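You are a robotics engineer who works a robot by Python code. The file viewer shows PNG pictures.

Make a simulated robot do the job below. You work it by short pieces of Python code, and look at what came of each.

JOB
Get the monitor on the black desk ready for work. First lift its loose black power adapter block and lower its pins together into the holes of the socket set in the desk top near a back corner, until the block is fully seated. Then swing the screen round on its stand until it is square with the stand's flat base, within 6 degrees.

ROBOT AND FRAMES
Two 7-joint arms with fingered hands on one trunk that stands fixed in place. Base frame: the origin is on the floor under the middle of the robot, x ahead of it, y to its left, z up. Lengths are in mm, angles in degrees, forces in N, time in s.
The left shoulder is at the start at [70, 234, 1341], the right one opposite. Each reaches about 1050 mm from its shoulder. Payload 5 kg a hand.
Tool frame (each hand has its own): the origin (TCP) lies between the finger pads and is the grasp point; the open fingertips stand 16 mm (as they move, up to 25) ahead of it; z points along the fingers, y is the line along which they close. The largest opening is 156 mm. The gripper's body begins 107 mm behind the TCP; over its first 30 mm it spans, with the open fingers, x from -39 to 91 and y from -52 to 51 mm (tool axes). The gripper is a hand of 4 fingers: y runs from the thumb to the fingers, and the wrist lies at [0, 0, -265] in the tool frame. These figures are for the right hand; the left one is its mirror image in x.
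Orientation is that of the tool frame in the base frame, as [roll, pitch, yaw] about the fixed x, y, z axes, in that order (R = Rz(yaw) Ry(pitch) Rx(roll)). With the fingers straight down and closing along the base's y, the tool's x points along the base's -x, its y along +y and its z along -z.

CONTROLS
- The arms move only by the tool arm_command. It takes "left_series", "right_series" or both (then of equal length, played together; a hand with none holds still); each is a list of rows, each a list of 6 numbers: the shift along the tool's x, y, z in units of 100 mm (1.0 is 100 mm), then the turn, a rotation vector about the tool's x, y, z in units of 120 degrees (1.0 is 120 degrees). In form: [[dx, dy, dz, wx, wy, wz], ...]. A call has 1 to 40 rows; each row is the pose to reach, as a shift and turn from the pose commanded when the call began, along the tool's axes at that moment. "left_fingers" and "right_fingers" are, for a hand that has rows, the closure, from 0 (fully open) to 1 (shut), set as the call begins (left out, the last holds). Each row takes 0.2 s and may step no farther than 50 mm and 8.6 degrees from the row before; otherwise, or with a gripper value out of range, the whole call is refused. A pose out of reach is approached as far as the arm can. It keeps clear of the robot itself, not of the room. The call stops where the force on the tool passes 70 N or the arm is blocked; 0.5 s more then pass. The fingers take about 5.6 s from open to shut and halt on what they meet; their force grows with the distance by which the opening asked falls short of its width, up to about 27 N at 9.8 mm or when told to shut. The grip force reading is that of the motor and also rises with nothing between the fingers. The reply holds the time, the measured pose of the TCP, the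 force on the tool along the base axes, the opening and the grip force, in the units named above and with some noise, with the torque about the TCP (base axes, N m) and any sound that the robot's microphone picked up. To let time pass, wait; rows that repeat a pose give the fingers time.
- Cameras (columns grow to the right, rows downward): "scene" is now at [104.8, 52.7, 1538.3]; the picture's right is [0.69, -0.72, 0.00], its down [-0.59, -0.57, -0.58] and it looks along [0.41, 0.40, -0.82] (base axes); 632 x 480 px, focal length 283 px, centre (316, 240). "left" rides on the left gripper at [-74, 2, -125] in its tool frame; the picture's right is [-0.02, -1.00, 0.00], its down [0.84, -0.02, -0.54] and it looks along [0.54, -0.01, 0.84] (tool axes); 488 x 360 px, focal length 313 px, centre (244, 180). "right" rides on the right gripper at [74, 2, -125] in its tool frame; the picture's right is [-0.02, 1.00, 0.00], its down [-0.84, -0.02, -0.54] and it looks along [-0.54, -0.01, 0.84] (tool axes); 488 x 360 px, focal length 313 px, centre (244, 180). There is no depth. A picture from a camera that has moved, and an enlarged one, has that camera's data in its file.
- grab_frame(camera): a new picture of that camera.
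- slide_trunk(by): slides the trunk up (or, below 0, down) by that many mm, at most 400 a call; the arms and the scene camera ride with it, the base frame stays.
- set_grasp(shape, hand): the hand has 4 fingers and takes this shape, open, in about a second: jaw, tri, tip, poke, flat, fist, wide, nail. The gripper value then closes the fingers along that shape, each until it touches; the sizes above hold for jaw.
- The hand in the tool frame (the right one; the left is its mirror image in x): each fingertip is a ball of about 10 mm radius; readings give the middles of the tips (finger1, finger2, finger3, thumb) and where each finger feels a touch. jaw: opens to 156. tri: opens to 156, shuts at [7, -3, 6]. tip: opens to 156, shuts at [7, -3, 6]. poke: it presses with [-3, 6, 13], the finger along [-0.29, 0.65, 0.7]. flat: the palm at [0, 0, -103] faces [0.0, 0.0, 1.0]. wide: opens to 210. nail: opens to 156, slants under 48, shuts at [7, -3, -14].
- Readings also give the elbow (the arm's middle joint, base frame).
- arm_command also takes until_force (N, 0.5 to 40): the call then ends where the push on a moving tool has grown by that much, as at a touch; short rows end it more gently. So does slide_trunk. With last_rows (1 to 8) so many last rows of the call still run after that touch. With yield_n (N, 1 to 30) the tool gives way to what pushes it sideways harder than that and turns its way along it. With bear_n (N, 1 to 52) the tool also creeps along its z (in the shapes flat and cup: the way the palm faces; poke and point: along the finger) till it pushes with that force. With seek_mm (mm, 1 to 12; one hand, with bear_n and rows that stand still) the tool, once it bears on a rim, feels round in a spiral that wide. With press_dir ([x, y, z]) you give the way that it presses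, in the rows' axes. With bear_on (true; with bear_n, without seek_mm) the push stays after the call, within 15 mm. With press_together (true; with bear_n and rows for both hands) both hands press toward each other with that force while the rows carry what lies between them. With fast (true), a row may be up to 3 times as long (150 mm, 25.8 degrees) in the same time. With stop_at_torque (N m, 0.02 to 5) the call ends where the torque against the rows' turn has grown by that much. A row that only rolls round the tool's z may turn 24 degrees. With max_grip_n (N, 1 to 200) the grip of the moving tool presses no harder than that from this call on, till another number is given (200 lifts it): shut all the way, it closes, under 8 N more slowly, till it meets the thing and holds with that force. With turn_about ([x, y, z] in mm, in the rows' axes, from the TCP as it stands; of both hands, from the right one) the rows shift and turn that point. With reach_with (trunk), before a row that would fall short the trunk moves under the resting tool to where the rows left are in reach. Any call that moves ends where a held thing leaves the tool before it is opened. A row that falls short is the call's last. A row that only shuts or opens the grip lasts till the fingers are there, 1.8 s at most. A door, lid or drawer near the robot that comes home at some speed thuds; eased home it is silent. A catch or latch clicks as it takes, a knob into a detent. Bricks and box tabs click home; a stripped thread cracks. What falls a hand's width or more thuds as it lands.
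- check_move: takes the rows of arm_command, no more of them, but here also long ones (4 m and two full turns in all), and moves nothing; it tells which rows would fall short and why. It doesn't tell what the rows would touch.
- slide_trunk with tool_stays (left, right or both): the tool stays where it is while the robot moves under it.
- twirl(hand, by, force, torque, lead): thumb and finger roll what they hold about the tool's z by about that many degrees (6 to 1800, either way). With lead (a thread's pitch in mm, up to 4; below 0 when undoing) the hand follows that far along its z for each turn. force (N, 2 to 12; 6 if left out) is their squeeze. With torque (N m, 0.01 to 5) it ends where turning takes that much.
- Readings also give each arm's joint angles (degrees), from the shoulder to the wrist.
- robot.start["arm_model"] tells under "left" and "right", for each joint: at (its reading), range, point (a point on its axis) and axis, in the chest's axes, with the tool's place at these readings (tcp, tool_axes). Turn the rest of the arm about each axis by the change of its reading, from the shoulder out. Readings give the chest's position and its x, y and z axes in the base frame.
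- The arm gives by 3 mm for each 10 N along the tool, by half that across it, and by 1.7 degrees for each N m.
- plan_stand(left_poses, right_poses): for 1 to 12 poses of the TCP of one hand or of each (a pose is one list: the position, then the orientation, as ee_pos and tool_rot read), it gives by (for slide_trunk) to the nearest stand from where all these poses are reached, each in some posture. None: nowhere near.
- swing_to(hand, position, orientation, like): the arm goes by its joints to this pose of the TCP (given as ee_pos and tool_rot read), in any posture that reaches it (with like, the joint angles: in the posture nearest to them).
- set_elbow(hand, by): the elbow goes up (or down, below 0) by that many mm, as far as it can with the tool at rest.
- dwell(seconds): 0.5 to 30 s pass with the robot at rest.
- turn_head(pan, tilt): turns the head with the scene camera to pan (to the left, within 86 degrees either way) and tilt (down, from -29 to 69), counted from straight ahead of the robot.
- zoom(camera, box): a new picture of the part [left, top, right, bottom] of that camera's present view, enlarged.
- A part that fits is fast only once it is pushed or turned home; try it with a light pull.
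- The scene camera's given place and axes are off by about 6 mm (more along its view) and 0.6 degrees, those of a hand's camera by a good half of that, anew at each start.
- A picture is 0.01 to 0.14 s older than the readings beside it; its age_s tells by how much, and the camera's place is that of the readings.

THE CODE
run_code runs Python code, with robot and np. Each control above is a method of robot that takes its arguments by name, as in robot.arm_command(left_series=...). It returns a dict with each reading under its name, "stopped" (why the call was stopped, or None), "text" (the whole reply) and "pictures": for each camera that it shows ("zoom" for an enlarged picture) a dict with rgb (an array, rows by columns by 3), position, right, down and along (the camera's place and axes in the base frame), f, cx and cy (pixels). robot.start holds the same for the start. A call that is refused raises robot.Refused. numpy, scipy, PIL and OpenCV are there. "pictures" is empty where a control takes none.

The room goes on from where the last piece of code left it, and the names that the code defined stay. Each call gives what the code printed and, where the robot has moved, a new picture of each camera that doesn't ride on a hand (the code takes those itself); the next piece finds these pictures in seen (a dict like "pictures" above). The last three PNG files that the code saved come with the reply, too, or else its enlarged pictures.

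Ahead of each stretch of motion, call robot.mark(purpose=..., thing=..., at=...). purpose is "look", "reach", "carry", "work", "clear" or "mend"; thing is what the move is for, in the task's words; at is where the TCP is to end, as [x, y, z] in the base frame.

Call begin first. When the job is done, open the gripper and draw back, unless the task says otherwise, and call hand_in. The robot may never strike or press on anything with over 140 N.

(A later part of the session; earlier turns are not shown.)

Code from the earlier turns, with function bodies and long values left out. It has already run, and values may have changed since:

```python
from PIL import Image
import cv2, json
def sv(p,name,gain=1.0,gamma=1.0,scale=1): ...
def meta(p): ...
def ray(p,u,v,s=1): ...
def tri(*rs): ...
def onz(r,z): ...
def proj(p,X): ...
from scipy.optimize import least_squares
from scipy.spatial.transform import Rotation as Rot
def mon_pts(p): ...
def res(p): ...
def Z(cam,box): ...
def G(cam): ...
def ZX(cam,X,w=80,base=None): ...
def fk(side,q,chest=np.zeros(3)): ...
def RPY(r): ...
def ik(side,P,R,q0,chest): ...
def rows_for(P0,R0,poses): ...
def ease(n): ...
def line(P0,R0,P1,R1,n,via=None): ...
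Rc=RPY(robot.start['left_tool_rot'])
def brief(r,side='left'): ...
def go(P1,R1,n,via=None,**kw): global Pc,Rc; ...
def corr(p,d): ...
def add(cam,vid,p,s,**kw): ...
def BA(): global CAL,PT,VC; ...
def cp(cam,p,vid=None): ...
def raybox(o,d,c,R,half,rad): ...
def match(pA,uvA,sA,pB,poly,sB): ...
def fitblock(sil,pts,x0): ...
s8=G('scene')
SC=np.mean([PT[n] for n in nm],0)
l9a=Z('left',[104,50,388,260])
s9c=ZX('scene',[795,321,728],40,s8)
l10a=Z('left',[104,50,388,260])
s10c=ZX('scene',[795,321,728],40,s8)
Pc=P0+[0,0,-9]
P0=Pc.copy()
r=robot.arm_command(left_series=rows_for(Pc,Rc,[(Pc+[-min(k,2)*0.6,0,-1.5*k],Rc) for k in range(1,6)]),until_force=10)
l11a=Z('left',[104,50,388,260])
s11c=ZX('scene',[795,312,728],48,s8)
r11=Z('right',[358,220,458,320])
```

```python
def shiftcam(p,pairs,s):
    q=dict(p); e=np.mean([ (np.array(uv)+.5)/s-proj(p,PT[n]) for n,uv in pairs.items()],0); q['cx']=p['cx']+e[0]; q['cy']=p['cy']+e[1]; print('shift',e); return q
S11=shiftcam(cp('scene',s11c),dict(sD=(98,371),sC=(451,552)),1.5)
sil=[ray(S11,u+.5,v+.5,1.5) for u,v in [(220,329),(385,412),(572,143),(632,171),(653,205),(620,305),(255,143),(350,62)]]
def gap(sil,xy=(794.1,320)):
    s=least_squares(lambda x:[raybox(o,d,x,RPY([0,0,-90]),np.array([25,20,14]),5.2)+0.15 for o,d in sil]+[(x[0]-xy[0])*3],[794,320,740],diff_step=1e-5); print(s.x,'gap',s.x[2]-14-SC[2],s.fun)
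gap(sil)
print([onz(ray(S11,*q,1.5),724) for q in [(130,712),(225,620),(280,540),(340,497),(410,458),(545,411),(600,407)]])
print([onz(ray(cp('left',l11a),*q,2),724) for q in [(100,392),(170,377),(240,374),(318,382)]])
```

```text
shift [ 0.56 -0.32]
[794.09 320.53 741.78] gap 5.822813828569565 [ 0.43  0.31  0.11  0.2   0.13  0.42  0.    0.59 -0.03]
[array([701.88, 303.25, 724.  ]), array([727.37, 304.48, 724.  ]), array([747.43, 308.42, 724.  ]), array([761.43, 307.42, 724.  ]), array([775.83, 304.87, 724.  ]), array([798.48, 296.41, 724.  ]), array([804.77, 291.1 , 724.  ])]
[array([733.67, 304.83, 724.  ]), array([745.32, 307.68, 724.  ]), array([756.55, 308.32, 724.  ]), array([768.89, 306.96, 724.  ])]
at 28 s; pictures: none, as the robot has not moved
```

```python
Pc=P0+[-1.2,0,-7.5]; P0=Pc.copy()
r=robot.arm_command(left_series=rows_for(Pc,Rc,[(Pc+[0,0.1*k,-1.0*k],Rc) for k in range(1,5)]),until_force=6); brief(r)
l12a=Z('left',[104,50,388,260]); sv(l12a,'l12a.png',1.5,0.7,2)
s12c=ZX('scene',[795,312,728],48,s8); sv(s12c,'s12c.png',2,0.7,1.5)
r12=Z('right',[358,220,458,320]); sv(r12,'r12.png',2,0.7,2)
```

```text
stopped None
time_s 28.7
left_ee_pos [795.5, 320.0, 747.4]
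left_tool_rot [180.0, 0.1, -90.5]
left_contact_force [-0.9, 0.9, 10.9]
left_moment [0.04, -0.01, 0.02]
left_opening 34.8
left_gripper_force 27.0
left_shape jaw
left_fingertips [[-22.2, 27.2, 5.0], [21.9, 26.1, 5.2], [22.2, -26.4, 5.6], [-22.5, -24.4, 6.4]]
left_touch [[-22.1, 21.3, 3.8], [22.1, 20.3, 5.2], [21.5, -19.4, 5.7], [-22.2, -19.4, 5.2]]
left_joint angles [77.3, 32.0, -62.1, 40.8, -113.0, 95.3, 4.7]
left_elbow [378.0, 393.5, 987.3]
left joints allow a turn about the tool's z of [170.0, -170.0]
trunk travel left (down, up) [-427.0, 513.0]
chest position [-0.9, 0.2, 1040.9]
chest axes [[1.0, -0.0001, 0.0011], [0.0001, 1.0, 0.0004], [-0.0011, -0.0004, 1.0]]
head pan, tilt [43.9, 54.9]
at 29 s; pictures: scene, l12a.png, s12c.png, r12.png
```

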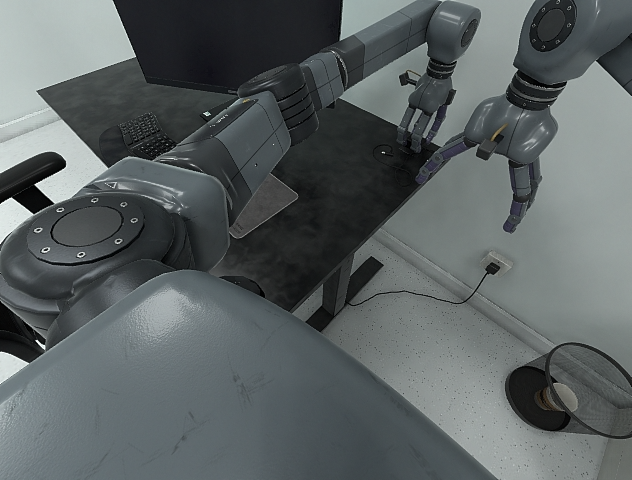

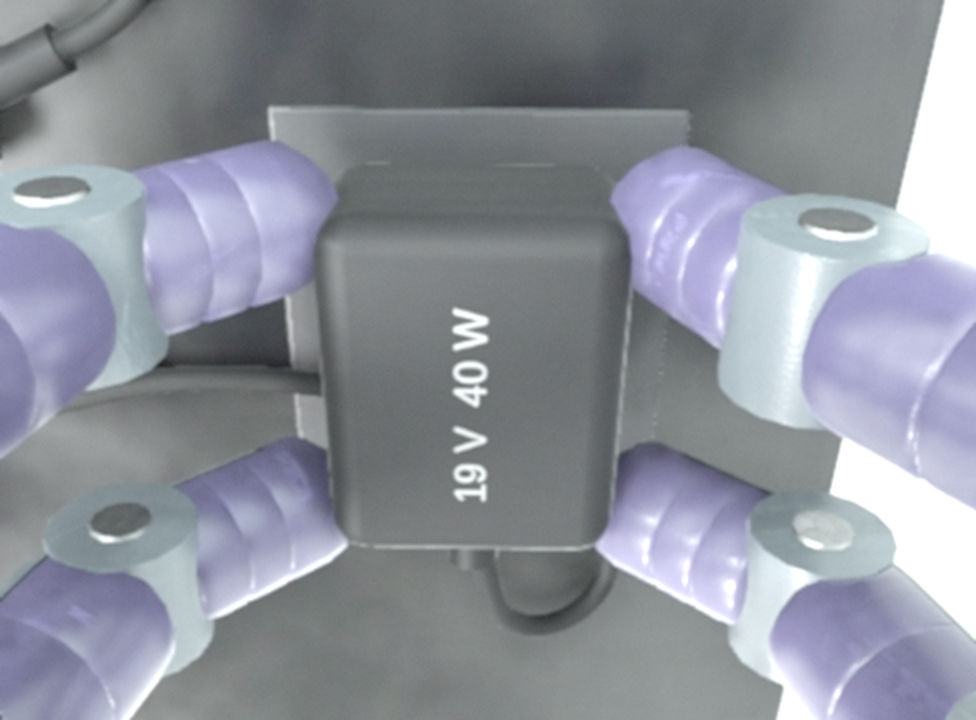

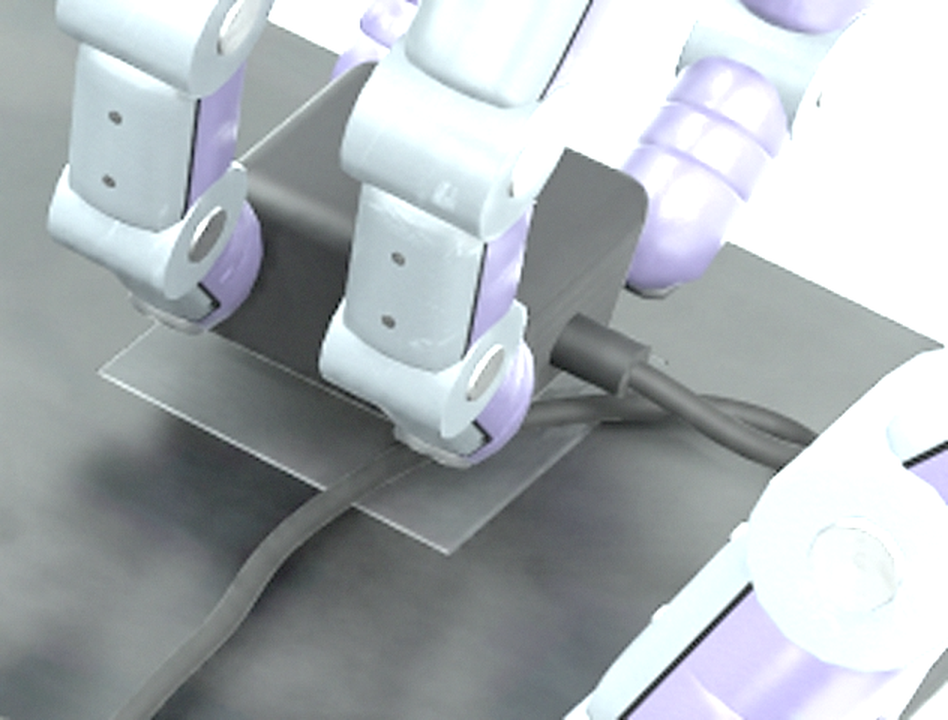

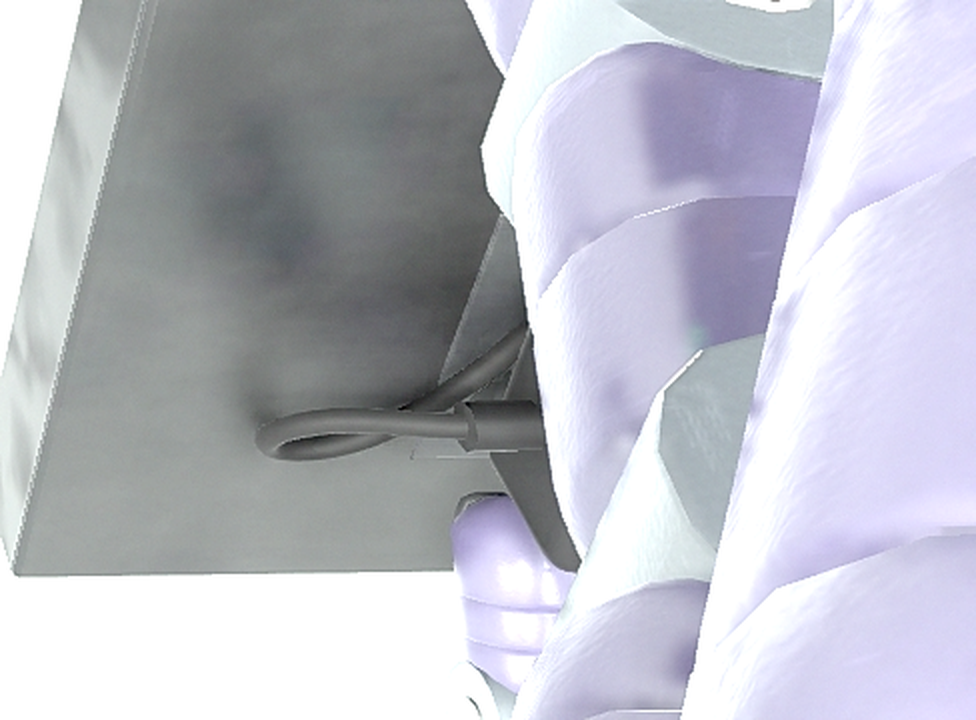

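```python
Pc=P0+[0,0.4,-4]; P0=Pc.copy()
r=robot.arm_command(left_series=rows_for(Pc,Rc,[(Pc+[0,0,-1.0*k],Rc) for k in range(1,5)]),until_force=6); brief(r)
l13a=Z('left',[104,50,388,260]); sv(l13a,'l13a.png',1.5,0.7,2)
s13c=ZX('scene',[795,312,728],48,s8); sv(s13c,'s13c.png',2,0.7,1.5)
r13=Z('right',[358,220,458,320]); sv(r13,'r13.png',2,0.7,2)
```

```text
stopped stopped in row 4 (left hand): the force on the tool changed by as much as was asked; the commanded pose now lies on the row's line, as far along as the tool got
time_s 30.4
left_ee_pos [794.9, 319.6, 747.4]
left_tool_rot [-179.9, -0.1, -90.5]
left_contact_force [-4.4, -0.9, 2.9]
left_moment [0.0, 0.07, 0.05]
left_opening 34.9
left_gripper_force 26.9
left_shape jaw
left_fingertips [[-22.2, 27.2, 5.0], [21.9, 26.1, 5.2], [22.2, -26.4, 5.6], [-22.5, -24.4, 6.4]]
left_touch [[-23.2, 21.2, 5.3], [21.8, 20.3, 4.6], [21.6, -19.4, 5.2], [-22.4, -18.7, 6.4]]
left_joint angles [77.2, 32.2, -62.2, 41.2, -112.8, 95.2, 4.8]
left_elbow [377.7, 395.7, 985.7]
left joints allow a turn about the tool's z of [170.0, -170.0]
trunk travel left (down, up) [-426.0, 514.0]
chest position [-0.2, 0.4, 1040.7]
chest axes [[1.0, -0.0001, 0.0004], [0.0001, 1.0, 0.0002], [-0.0004, -0.0002, 1.0]]
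head pan, tilt [43.9, 54.9]
stopped in row 4 (left hand) the force on the tool changed by as much as was asked; the commanded pose now lies on the row's line, as far along as the tool got
at 30 s; pictures: scene, l13a.png, s13c.png, r13.png
```

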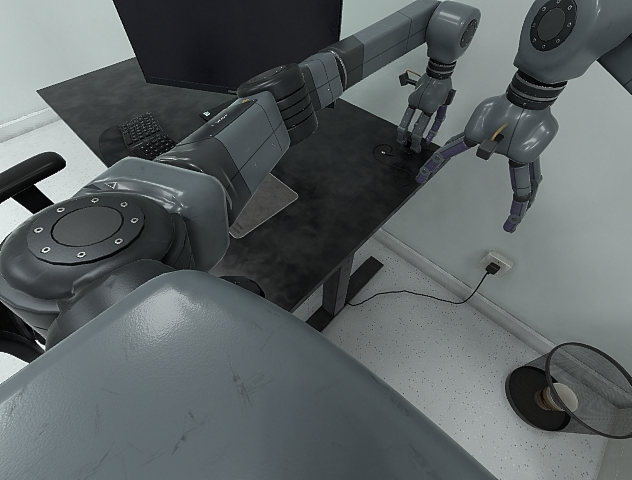

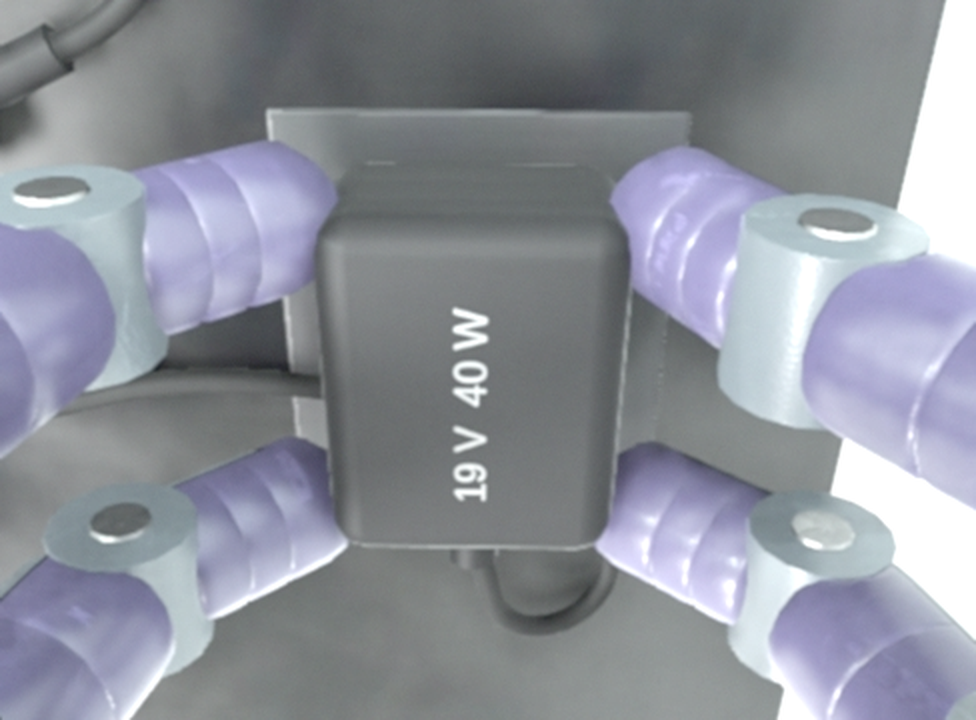

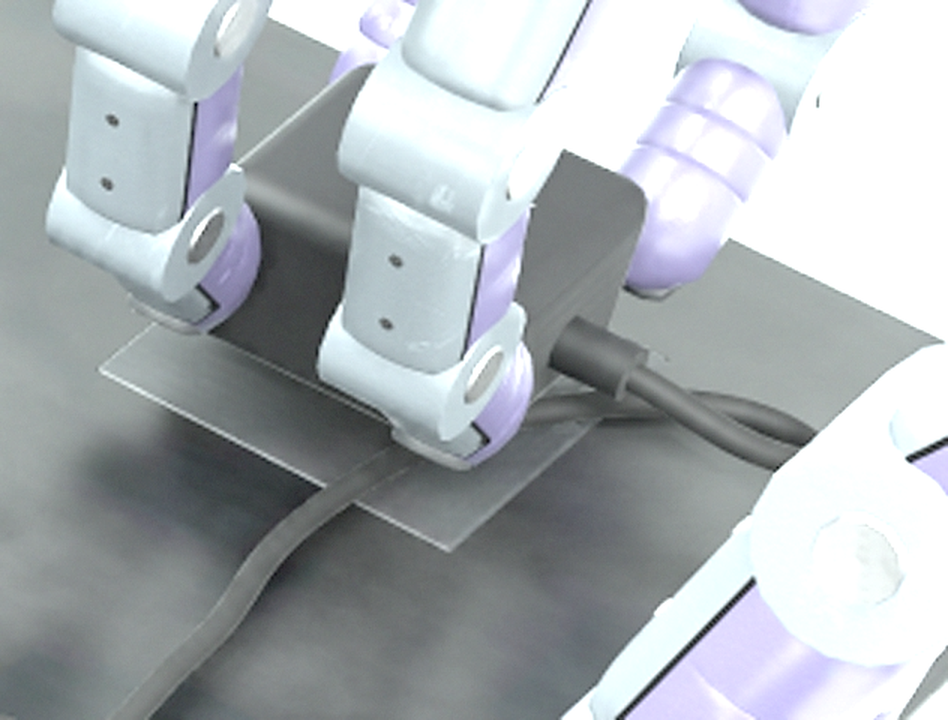

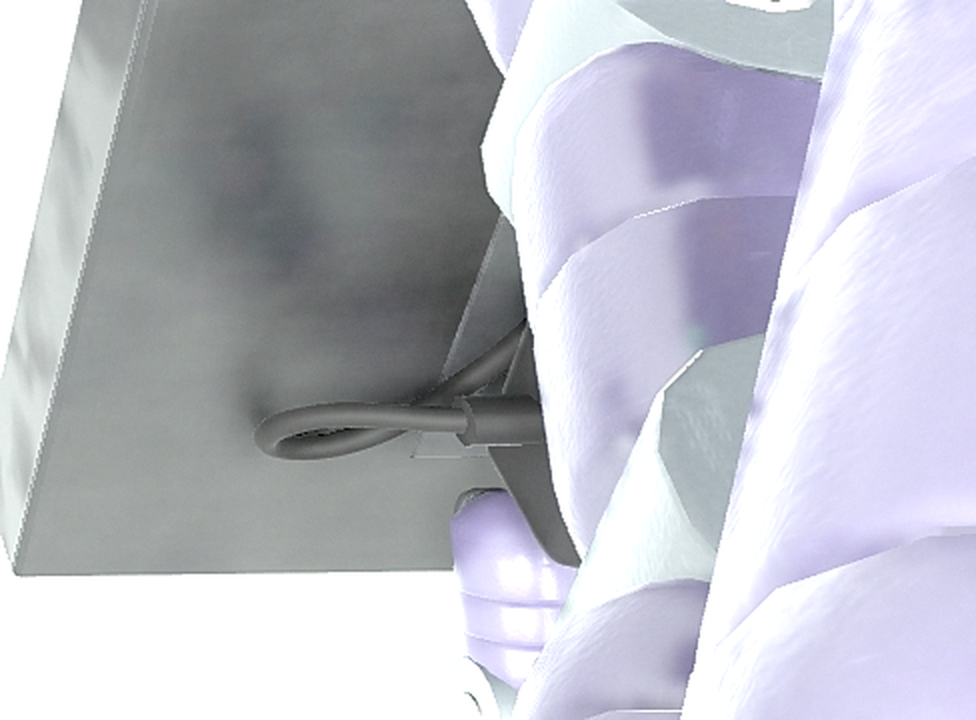

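```python
r=robot.arm_command(left_series=[[0]*6]*5,bear_n=22); print(r['text'])
l14a=Z('left',[104,50,388,260]); sv(l14a,'l14a.png',1.5,0.7,2)
s14c=ZX('scene',[795,312,728],48,s8); sv(s14c,'s14c.png',2,0.7,1.5)
r14=Z('right',[358,220,458,320]); sv(r14,'r14.png',2,0.7,2)
```

```text
time_s: 31.6
left_ee_pos: [794.5, 320.8, 746.4]
left_tool_rot: [-179.7, 0.1, -90.5]
left_contact_force: [0.0, 1.8, 21.1]
left_mean force: [-0.43, 0.7, 15.09]
left_moment: [0.02, 0.07, 0.02]
left_opening: 35.5
left_gripper_force: 27.1
left_shape: jaw
left_fingertips: [[-22.2, 27.2, 5.0], [21.9, 26.1, 5.2], [22.2, -26.4, 5.6], [-22.5, -24.4, 6.4]]
left_touch: [[-22.1, 21.0, 4.6], [21.9, 20.2, 5.7], [21.1, -20.0, 4.6], [-21.9, -19.5, 6.2]]
left_joint angles: [77.2, 32.0, -62.3, 40.9, -113.0, 94.9, 4.7]
left_elbow: [380.2, 392.7, 986.0]
right_ee_pos: [568.2, 102.3, 858.5]
right_tool_rot: [180.0, 0.1, 179.9]
right_contact_force: [-0.1, 0.0, 0.8]
right_mean force: [0.01, -0.08, -0.1]
right_moment: [0.02, 0.02, -0.01]
right_opening: 155.9
right_gripper_force: 0.1
right_shape: jaw
right_fingertips: [[22.1, 87.0, 6.0], [-21.8, 86.4, 5.7], [-21.9, -86.3, 6.9], [21.5, -87.5, 6.1]]
right_joint angles: [85.9, 13.0, -73.9, 78.1, -97.2, 104.0, 153.7]
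right_elbow: [419.1, -281.2, 1022.9]
left joints allow a turn about the tool's z of: [170.0, -170.0]
trunk travel left (down, up): [-426.0, 514.0]
chest position: [-1.0, -0.8, 1039.8]
chest axes: [[1.0, 0.0001, 0.0019], [-0.0001, 1.0, 0.0006], [-0.0019, -0.0006, 1.0]]
head pan, tilt: [43.9, 54.9]
at 32 s; pictures: scene, l14a.png, s14c.png, r14.png
```

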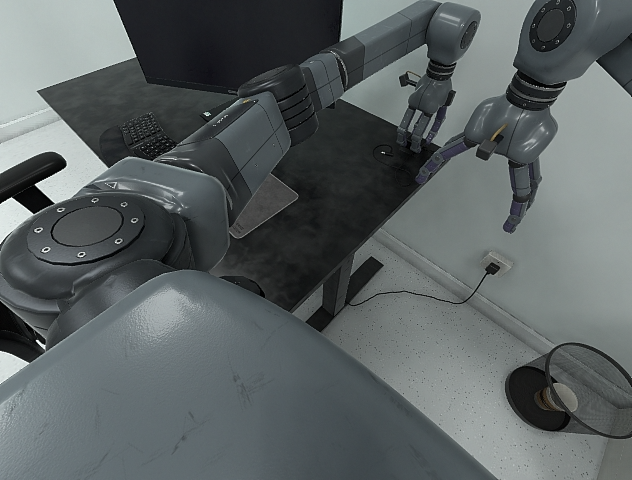

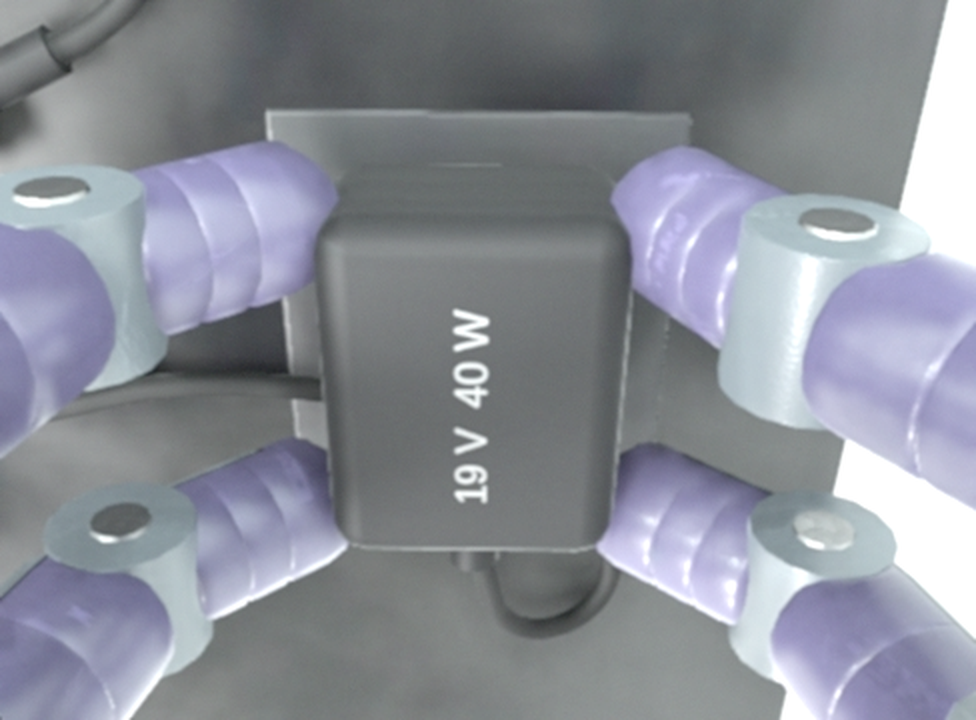

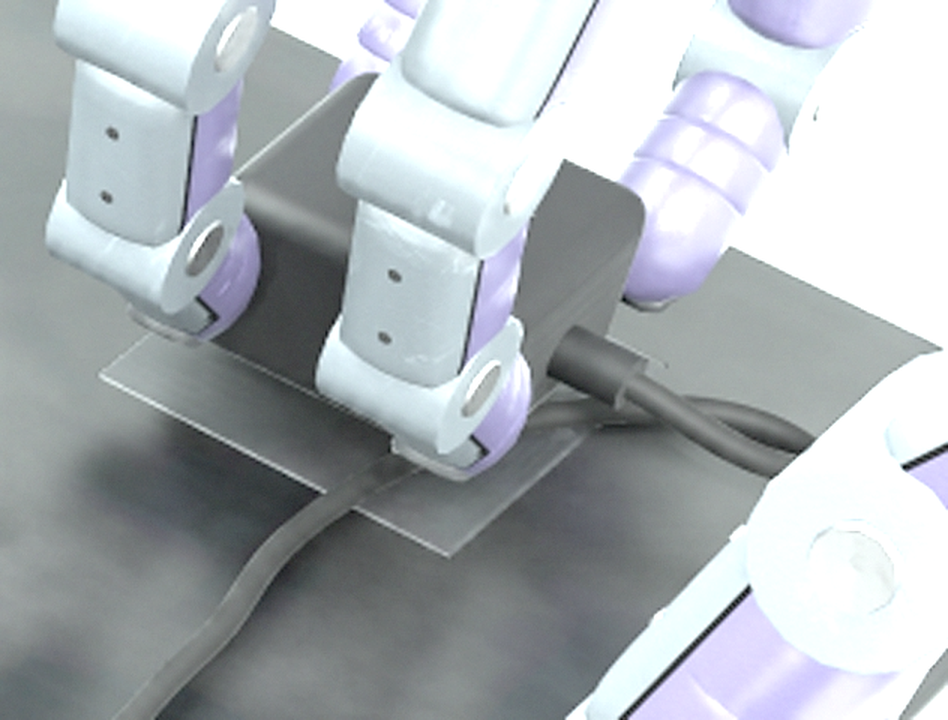

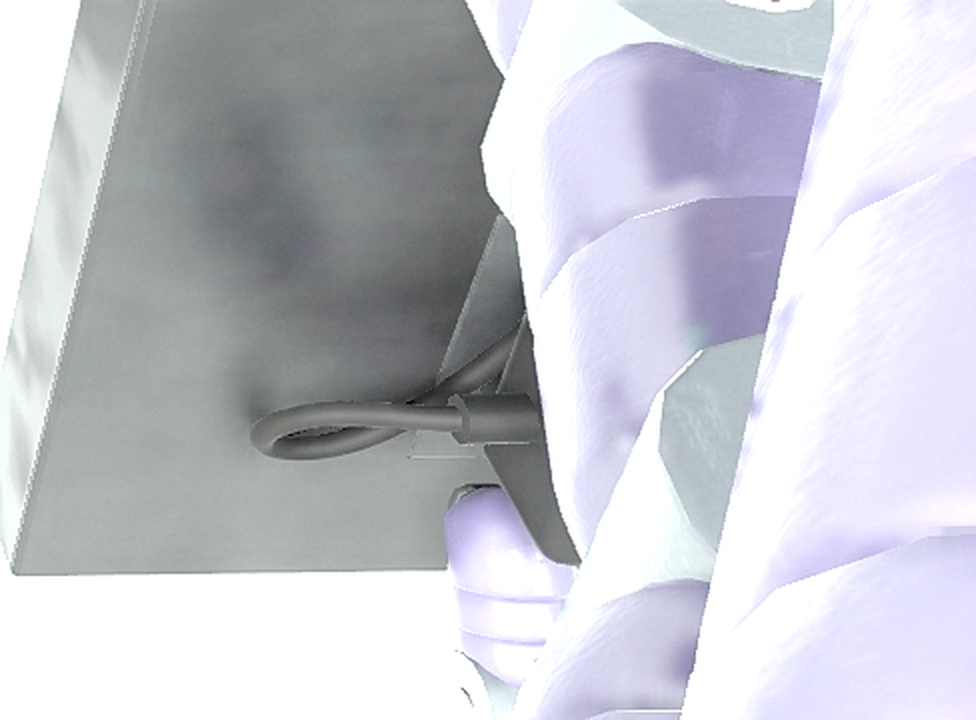

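```python
S14=shiftcam(cp('scene',s14c),dict(sD=(99,375),sC=(451,556)),1.5)
sil=[ray(S14,u+.5,v+.5,1.5) for u,v in [(215,343),(380,427),(566,159),(625,187),(645,220),(613,320),(250,165),(345,82)]]
gap(sil)
s14d=ZX('scene',[790,298,726],20,s8); sv(s14d,'s14d.png',3,0.7,1.5)
```

```text
shift [0.78 0.32]
[794.1  320.56 739.7 ] gap 3.742228057815737 [ 0.22  0.21  0.24  0.28 -0.19  0.12 -0.43  0.38 -0.01]
at 32 s; pictures: s14d.png
```

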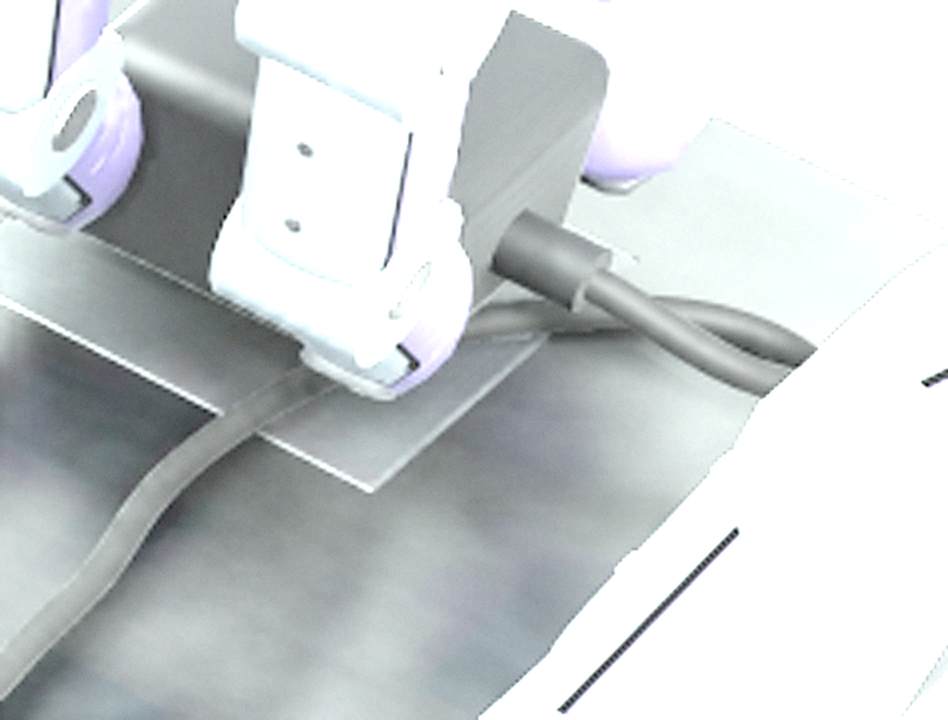

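```python
ims=[]
for p,dy in ((s11c,0),(s12c,1),(s13c,-1),(s14c,3)):
    a=p['rgb'][240+dy:380+dy,180:440].astype(float)/255; a=np.clip(a*3,0,1)**0.7
    ims.append(cv2.resize((a*255).astype(np.uint8),None,fx=3,fy=3,interpolation=cv2.INTER_CUBIC))
Image.fromarray(np.vstack([np.hstack(ims[:2]),np.hstack(ims[2:])])).save('cmp.png')
```

```text
at 32 s; pictures: cmp.png
```

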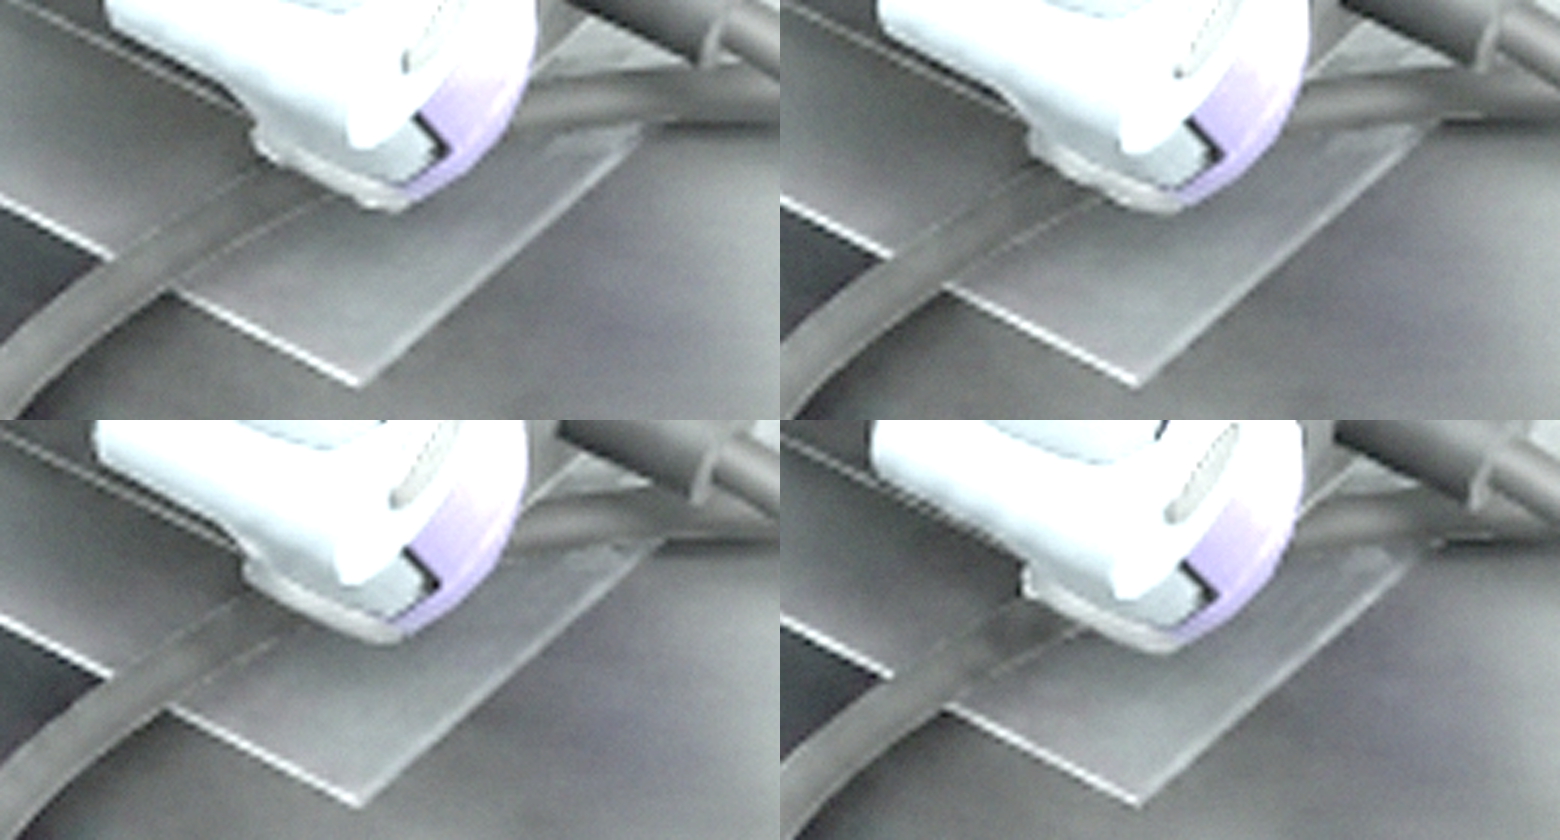

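```python
r=robot.arm_command(left_series=[[0]*6]*6,bear_n=30); brief(r)
l15a=Z('left',[104,50,388,260]); sv(l15a,'l15a.png',1.5,0.7,2)
s15c=ZX('scene',[795,312,728],48,s8); sv(s15c,'s15c.png',2,0.7,1.5)
r15=Z('right',[358,220,458,320]); sv(r15,'r15.png',2,0.7,2)
```

```text
stopped None
time_s 33.0
left_ee_pos [794.5, 319.9, 746.0]
left_tool_rot [-179.7, 0.0, -90.6]
left_contact_force [0.6, 4.7, 29.0]
left_mean force [0.7, 3.18, 26.73]
left_moment [-0.12, 0.09, -0.03]
left_opening 35.8
left_gripper_force 27.0
left_shape jaw
left_fingertips [[-22.2, 27.2, 5.0], [21.6, 26.0, 5.1], [22.2, -26.4, 5.6], [-22.5, -24.4, 6.4]]
left_touch [[-21.9, 20.2, 4.6], [21.4, 20.5, 5.0], [21.7, -20.3, 5.2], [-21.8, -19.1, 6.5]]
left_joint angles [77.1, 31.9, -62.2, 40.5, -112.8, 94.6, 4.4]
left_elbow [379.1, 394.8, 986.2]
left joints allow a turn about the tool's z of [170.0, -170.0]
trunk travel left (down, up) [-426.0, 514.0]
chest position [-3.2, -0.3, 1040.7]
chest axes [[1.0, 0.0001, 0.003], [-0.0001, 1.0, 0.0009], [-0.003, -0.0009, 1.0]]
head pan, tilt [43.9, 54.9]
at 33 s; pictures: scene, l15a.png, s15c.png, r15.png
```

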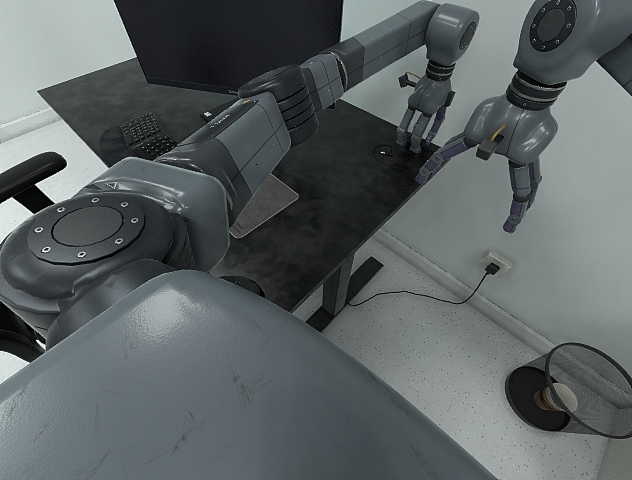

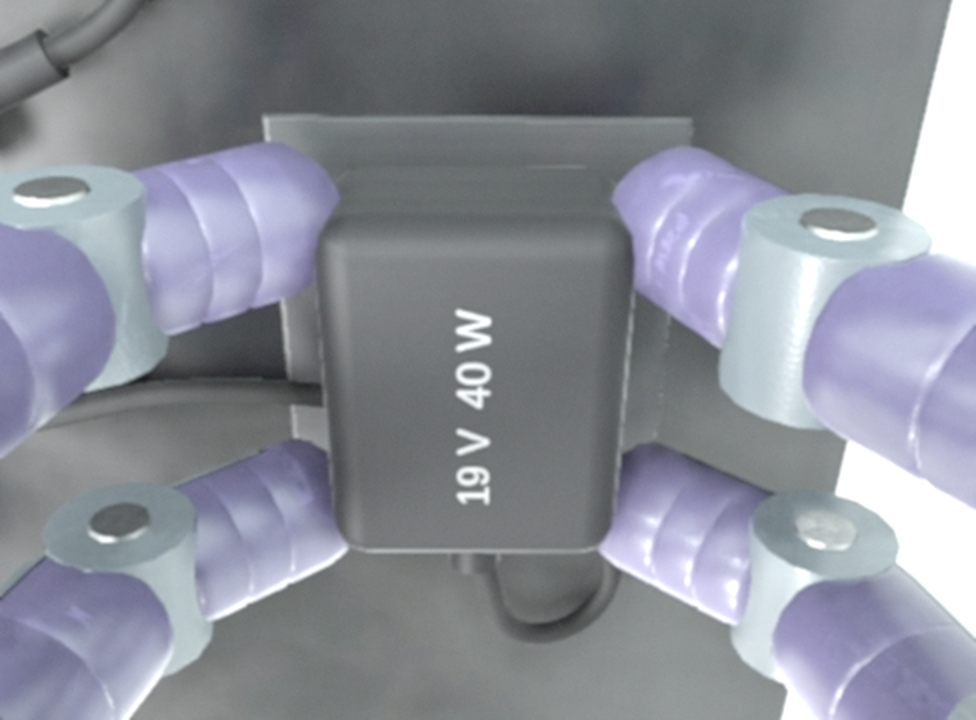

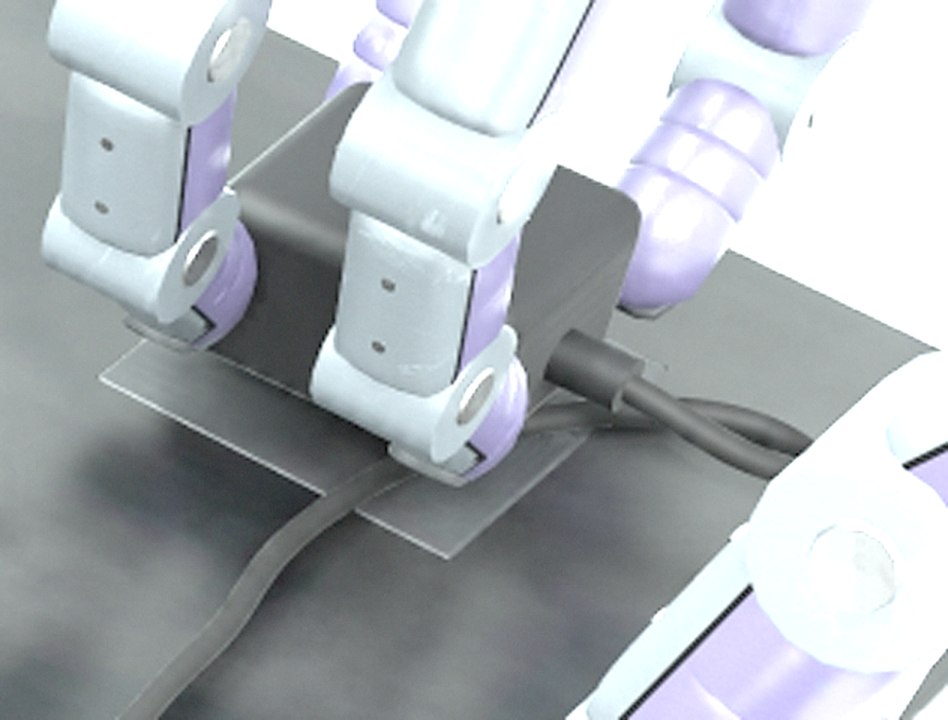

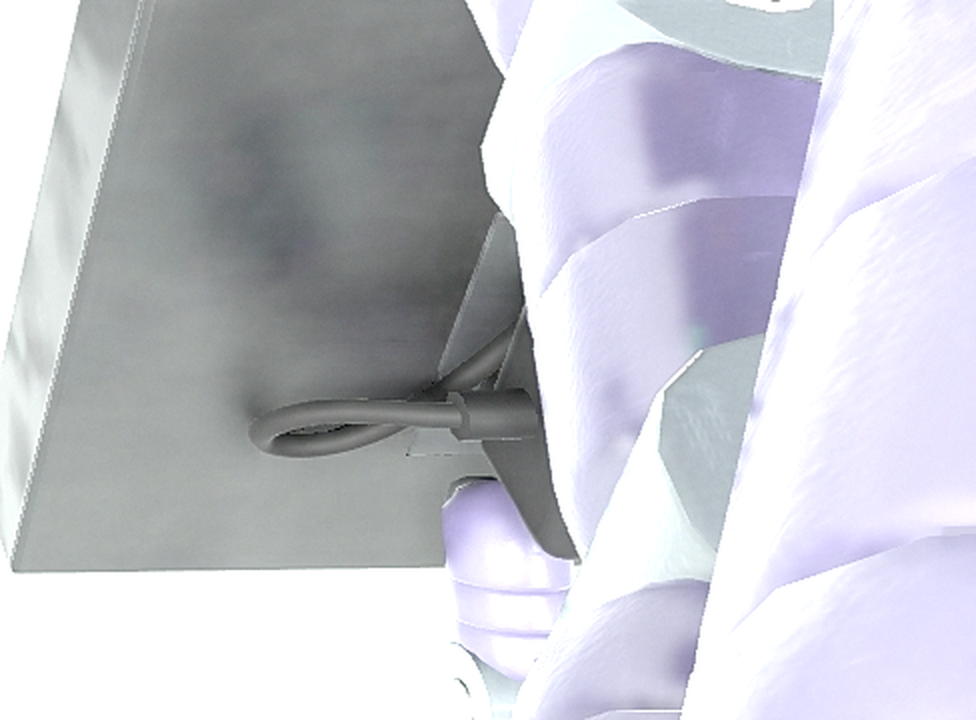

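```python
s15b=ZX('scene',[730,311,728],70,s8); 
S15=cp('scene',s15b)
a=(np.clip(s15b['rgb']/255*2,0,1)**0.7*255).astype(np.uint8); a=cv2.resize(a,None,fx=1.5,fy=1.5,interpolation=cv2.INTER_CUBIC)
for x in range(660,800,20):
    for y in range(240,380,20):
        u,v=proj(S15,[x,y,724])*1.5; cv2.circle(a,(int(u),int(v)),2,(255,0,0),-1)
        if x%40==0 and y%40==0: cv2.putText(a,f'{x},{y}',(int(u)+3,int(v)),0,0.4,(255,0,0))
Image.fromarray(a).save('grid.png')
Pr=np.array(robot.start['right_ee_pos'])+[0,0,-300]; Rr_=RPY([180,0,180])
def Rright(alpha,lean,side):
    out=np.array([np.cos(np.radians(alpha)),np.sin(np.radians(alpha)),0]); sd=np.array([out[1],-out[0],0])
    return Rot.from_rotvec(out*np.radians(side)).as_matrix()@Rot.from_rotvec(sd*np.radians(lean)).as_matrix()@RPY([180,0,90+alpha])
RR=Rright(75,18,10); tipl=np.array([-21.8,86.4,5.7])
for T in ([714,320,732],[718,275,732],[738,262,732]):
    P=np.array(T)-RR@tipl; print('TCP',P,'wrist',P+RR@[0,0,-265],'palm',P+RR@[0,0,-110]); print(np.array([P+RR@t for t in r['right_fingertips']]))
Pa=np.array([714,320,750])-RR@tipl
ps=line(Pr,Rr_,Pa,RR,10,[Pa+[-10,-10,70]])+[(np.array(T)-RR@tipl,RR) for T in ([714,320,732],[718,275,732],[738,262,732])]
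print(robot.check_move(right_series=rows_for(Pr,Rr_,ps))['text'])
```

```text
TCP [667.97 245.44 714.83] wrist [689.05 155.01 963.03] palm [676.72 207.9  817.86]
[[672.39 331.83 739.52]
 [714.   320.   732.  ]
 [662.54 164.13 678.3 ]
 [620.96 173.84 686.22]]
TCP [671.97 200.44 714.83] wrist [693.05 110.01 963.03] palm [680.72 162.9  817.86]
[[676.39 286.83 739.52]
 [718.   275.   732.  ]
 [666.54 119.13 678.3 ]
 [624.96 128.84 686.22]]
TCP [691.97 187.44 714.83] wrist [713.05  97.01 963.03] palm [700.72 149.9  817.86]
[[696.39 273.83 739.52]
 [738.   262.   732.  ]
 [686.54 106.13 678.3 ]
 [644.96 115.84 686.22]]
every row is in reach
right fingertips at the last pose, as now bent (base frame): [[696.0, 274.0, 740.0], [737.0, 263.0, 732.0], [686.0, 106.0, 679.0], [644.0, 117.0, 687.0]]
at 33 s; pictures: scene, grid.png
```

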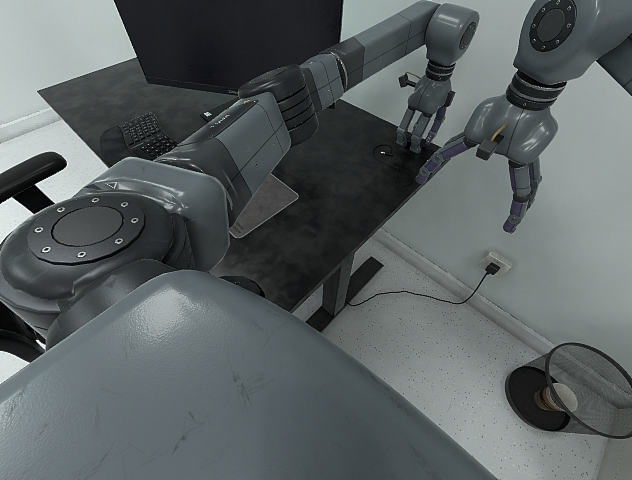

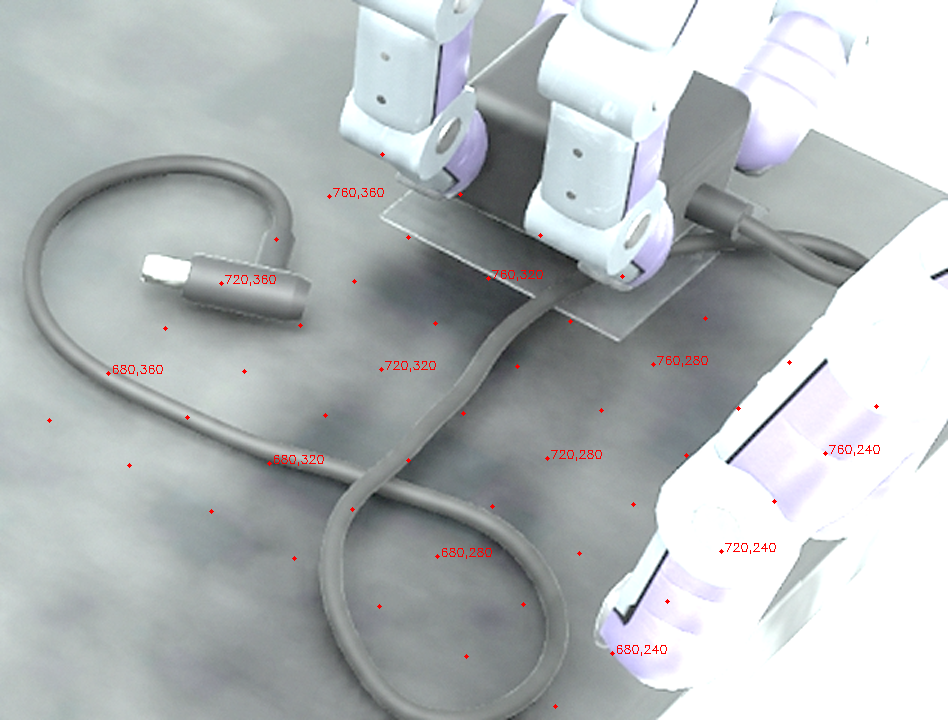

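```python
RR=Rright(75,18,12); T=np.array([714,320,745.]); Pa=T-RR@tipl
robot.mark(purpose='mend',thing='cord caught under the power adapter block',at=[float(v) for v in Pa])
ps=line(Pr,Rr_,Pa,RR,12,[Pa+[-10,-10,70]])
lrows=[[0,0,float(-0.18*t),0,0,0] for t in ease(12)]
r=robot.arm_command(right_series=rows_for(Pr,Rr_,ps),left_series=lrows); print(r['text'])
Pr=Pa;Rr_=RR
l16=G('left'); sv(l16,'l16.png',1.5,0.7,2)
s16=G('scene'); s16b=ZX('scene',[760,311,740],70,s16); sv(s16b,'s16b.png',2,0.7,1.5)
r16=G('right'); sv(r16,'r16.png',1.5,0.7,2)
```

```text
time_s: 35.6
left_ee_pos: [796.6, 319.5, 745.9]
left_tool_rot: [179.8, -0.1, -90.4]
left_contact_force: [1.2, 0.6, 1.2]
left_moment: [-0.18, 0.03, -0.02]
left_opening: 35.4
left_gripper_force: 26.6
left_shape: jaw
left_fingertips: [[-22.2, 27.2, 5.0], [21.6, 26.0, 5.1], [22.2, -26.4, 5.6], [-22.5, -24.4, 6.4]]
left_touch: [[-21.7, 20.5, 5.4], [22.4, 20.2, 5.1], [22.6, -19.9, 5.4], [-21.9, -18.4, 6.4]]
left_joint angles: [77.4, 32.1, -62.4, 40.9, -112.7, 95.3, 4.7]
left_elbow: [379.0, 393.6, 986.8]
right_ee_pos: [667.5, 246.9, 728.4]
right_tool_rot: [161.9, -11.9, 165.1]
right_contact_force: [0.3, -0.1, 0.1]
right_moment: [0.0, -0.02, 0.02]
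right_opening: 155.9
right_gripper_force: 0.1
right_shape: jaw
right_fingertips: [[22.1, 87.0, 6.0], [-21.8, 86.4, 5.7], [-21.9, -86.3, 6.9], [21.5, -87.5, 6.1]]
right_joint angles: [75.4, -7.9, -71.1, 36.8, -95.7, 81.6, 147.5]
right_elbow: [410.2, -154.1, 965.8]
left joints allow a turn about the tool's z of: [170.0, -170.0]
right joints allow a turn about the tool's z of: [20.0, -320.0]
trunk travel left (down, up): [-426.0, 514.0]
chest position: [0.3, 0.8, 1040.2]
chest axes: [[1.0, -0.0002, -0.0004], [0.0002, 1.0, -0.0001], [0.0004, 0.0001, 1.0]]
head pan, tilt: [43.9, 54.9]
at 36 s; pictures: scene, l16.png, s16b.png, r16.png
```

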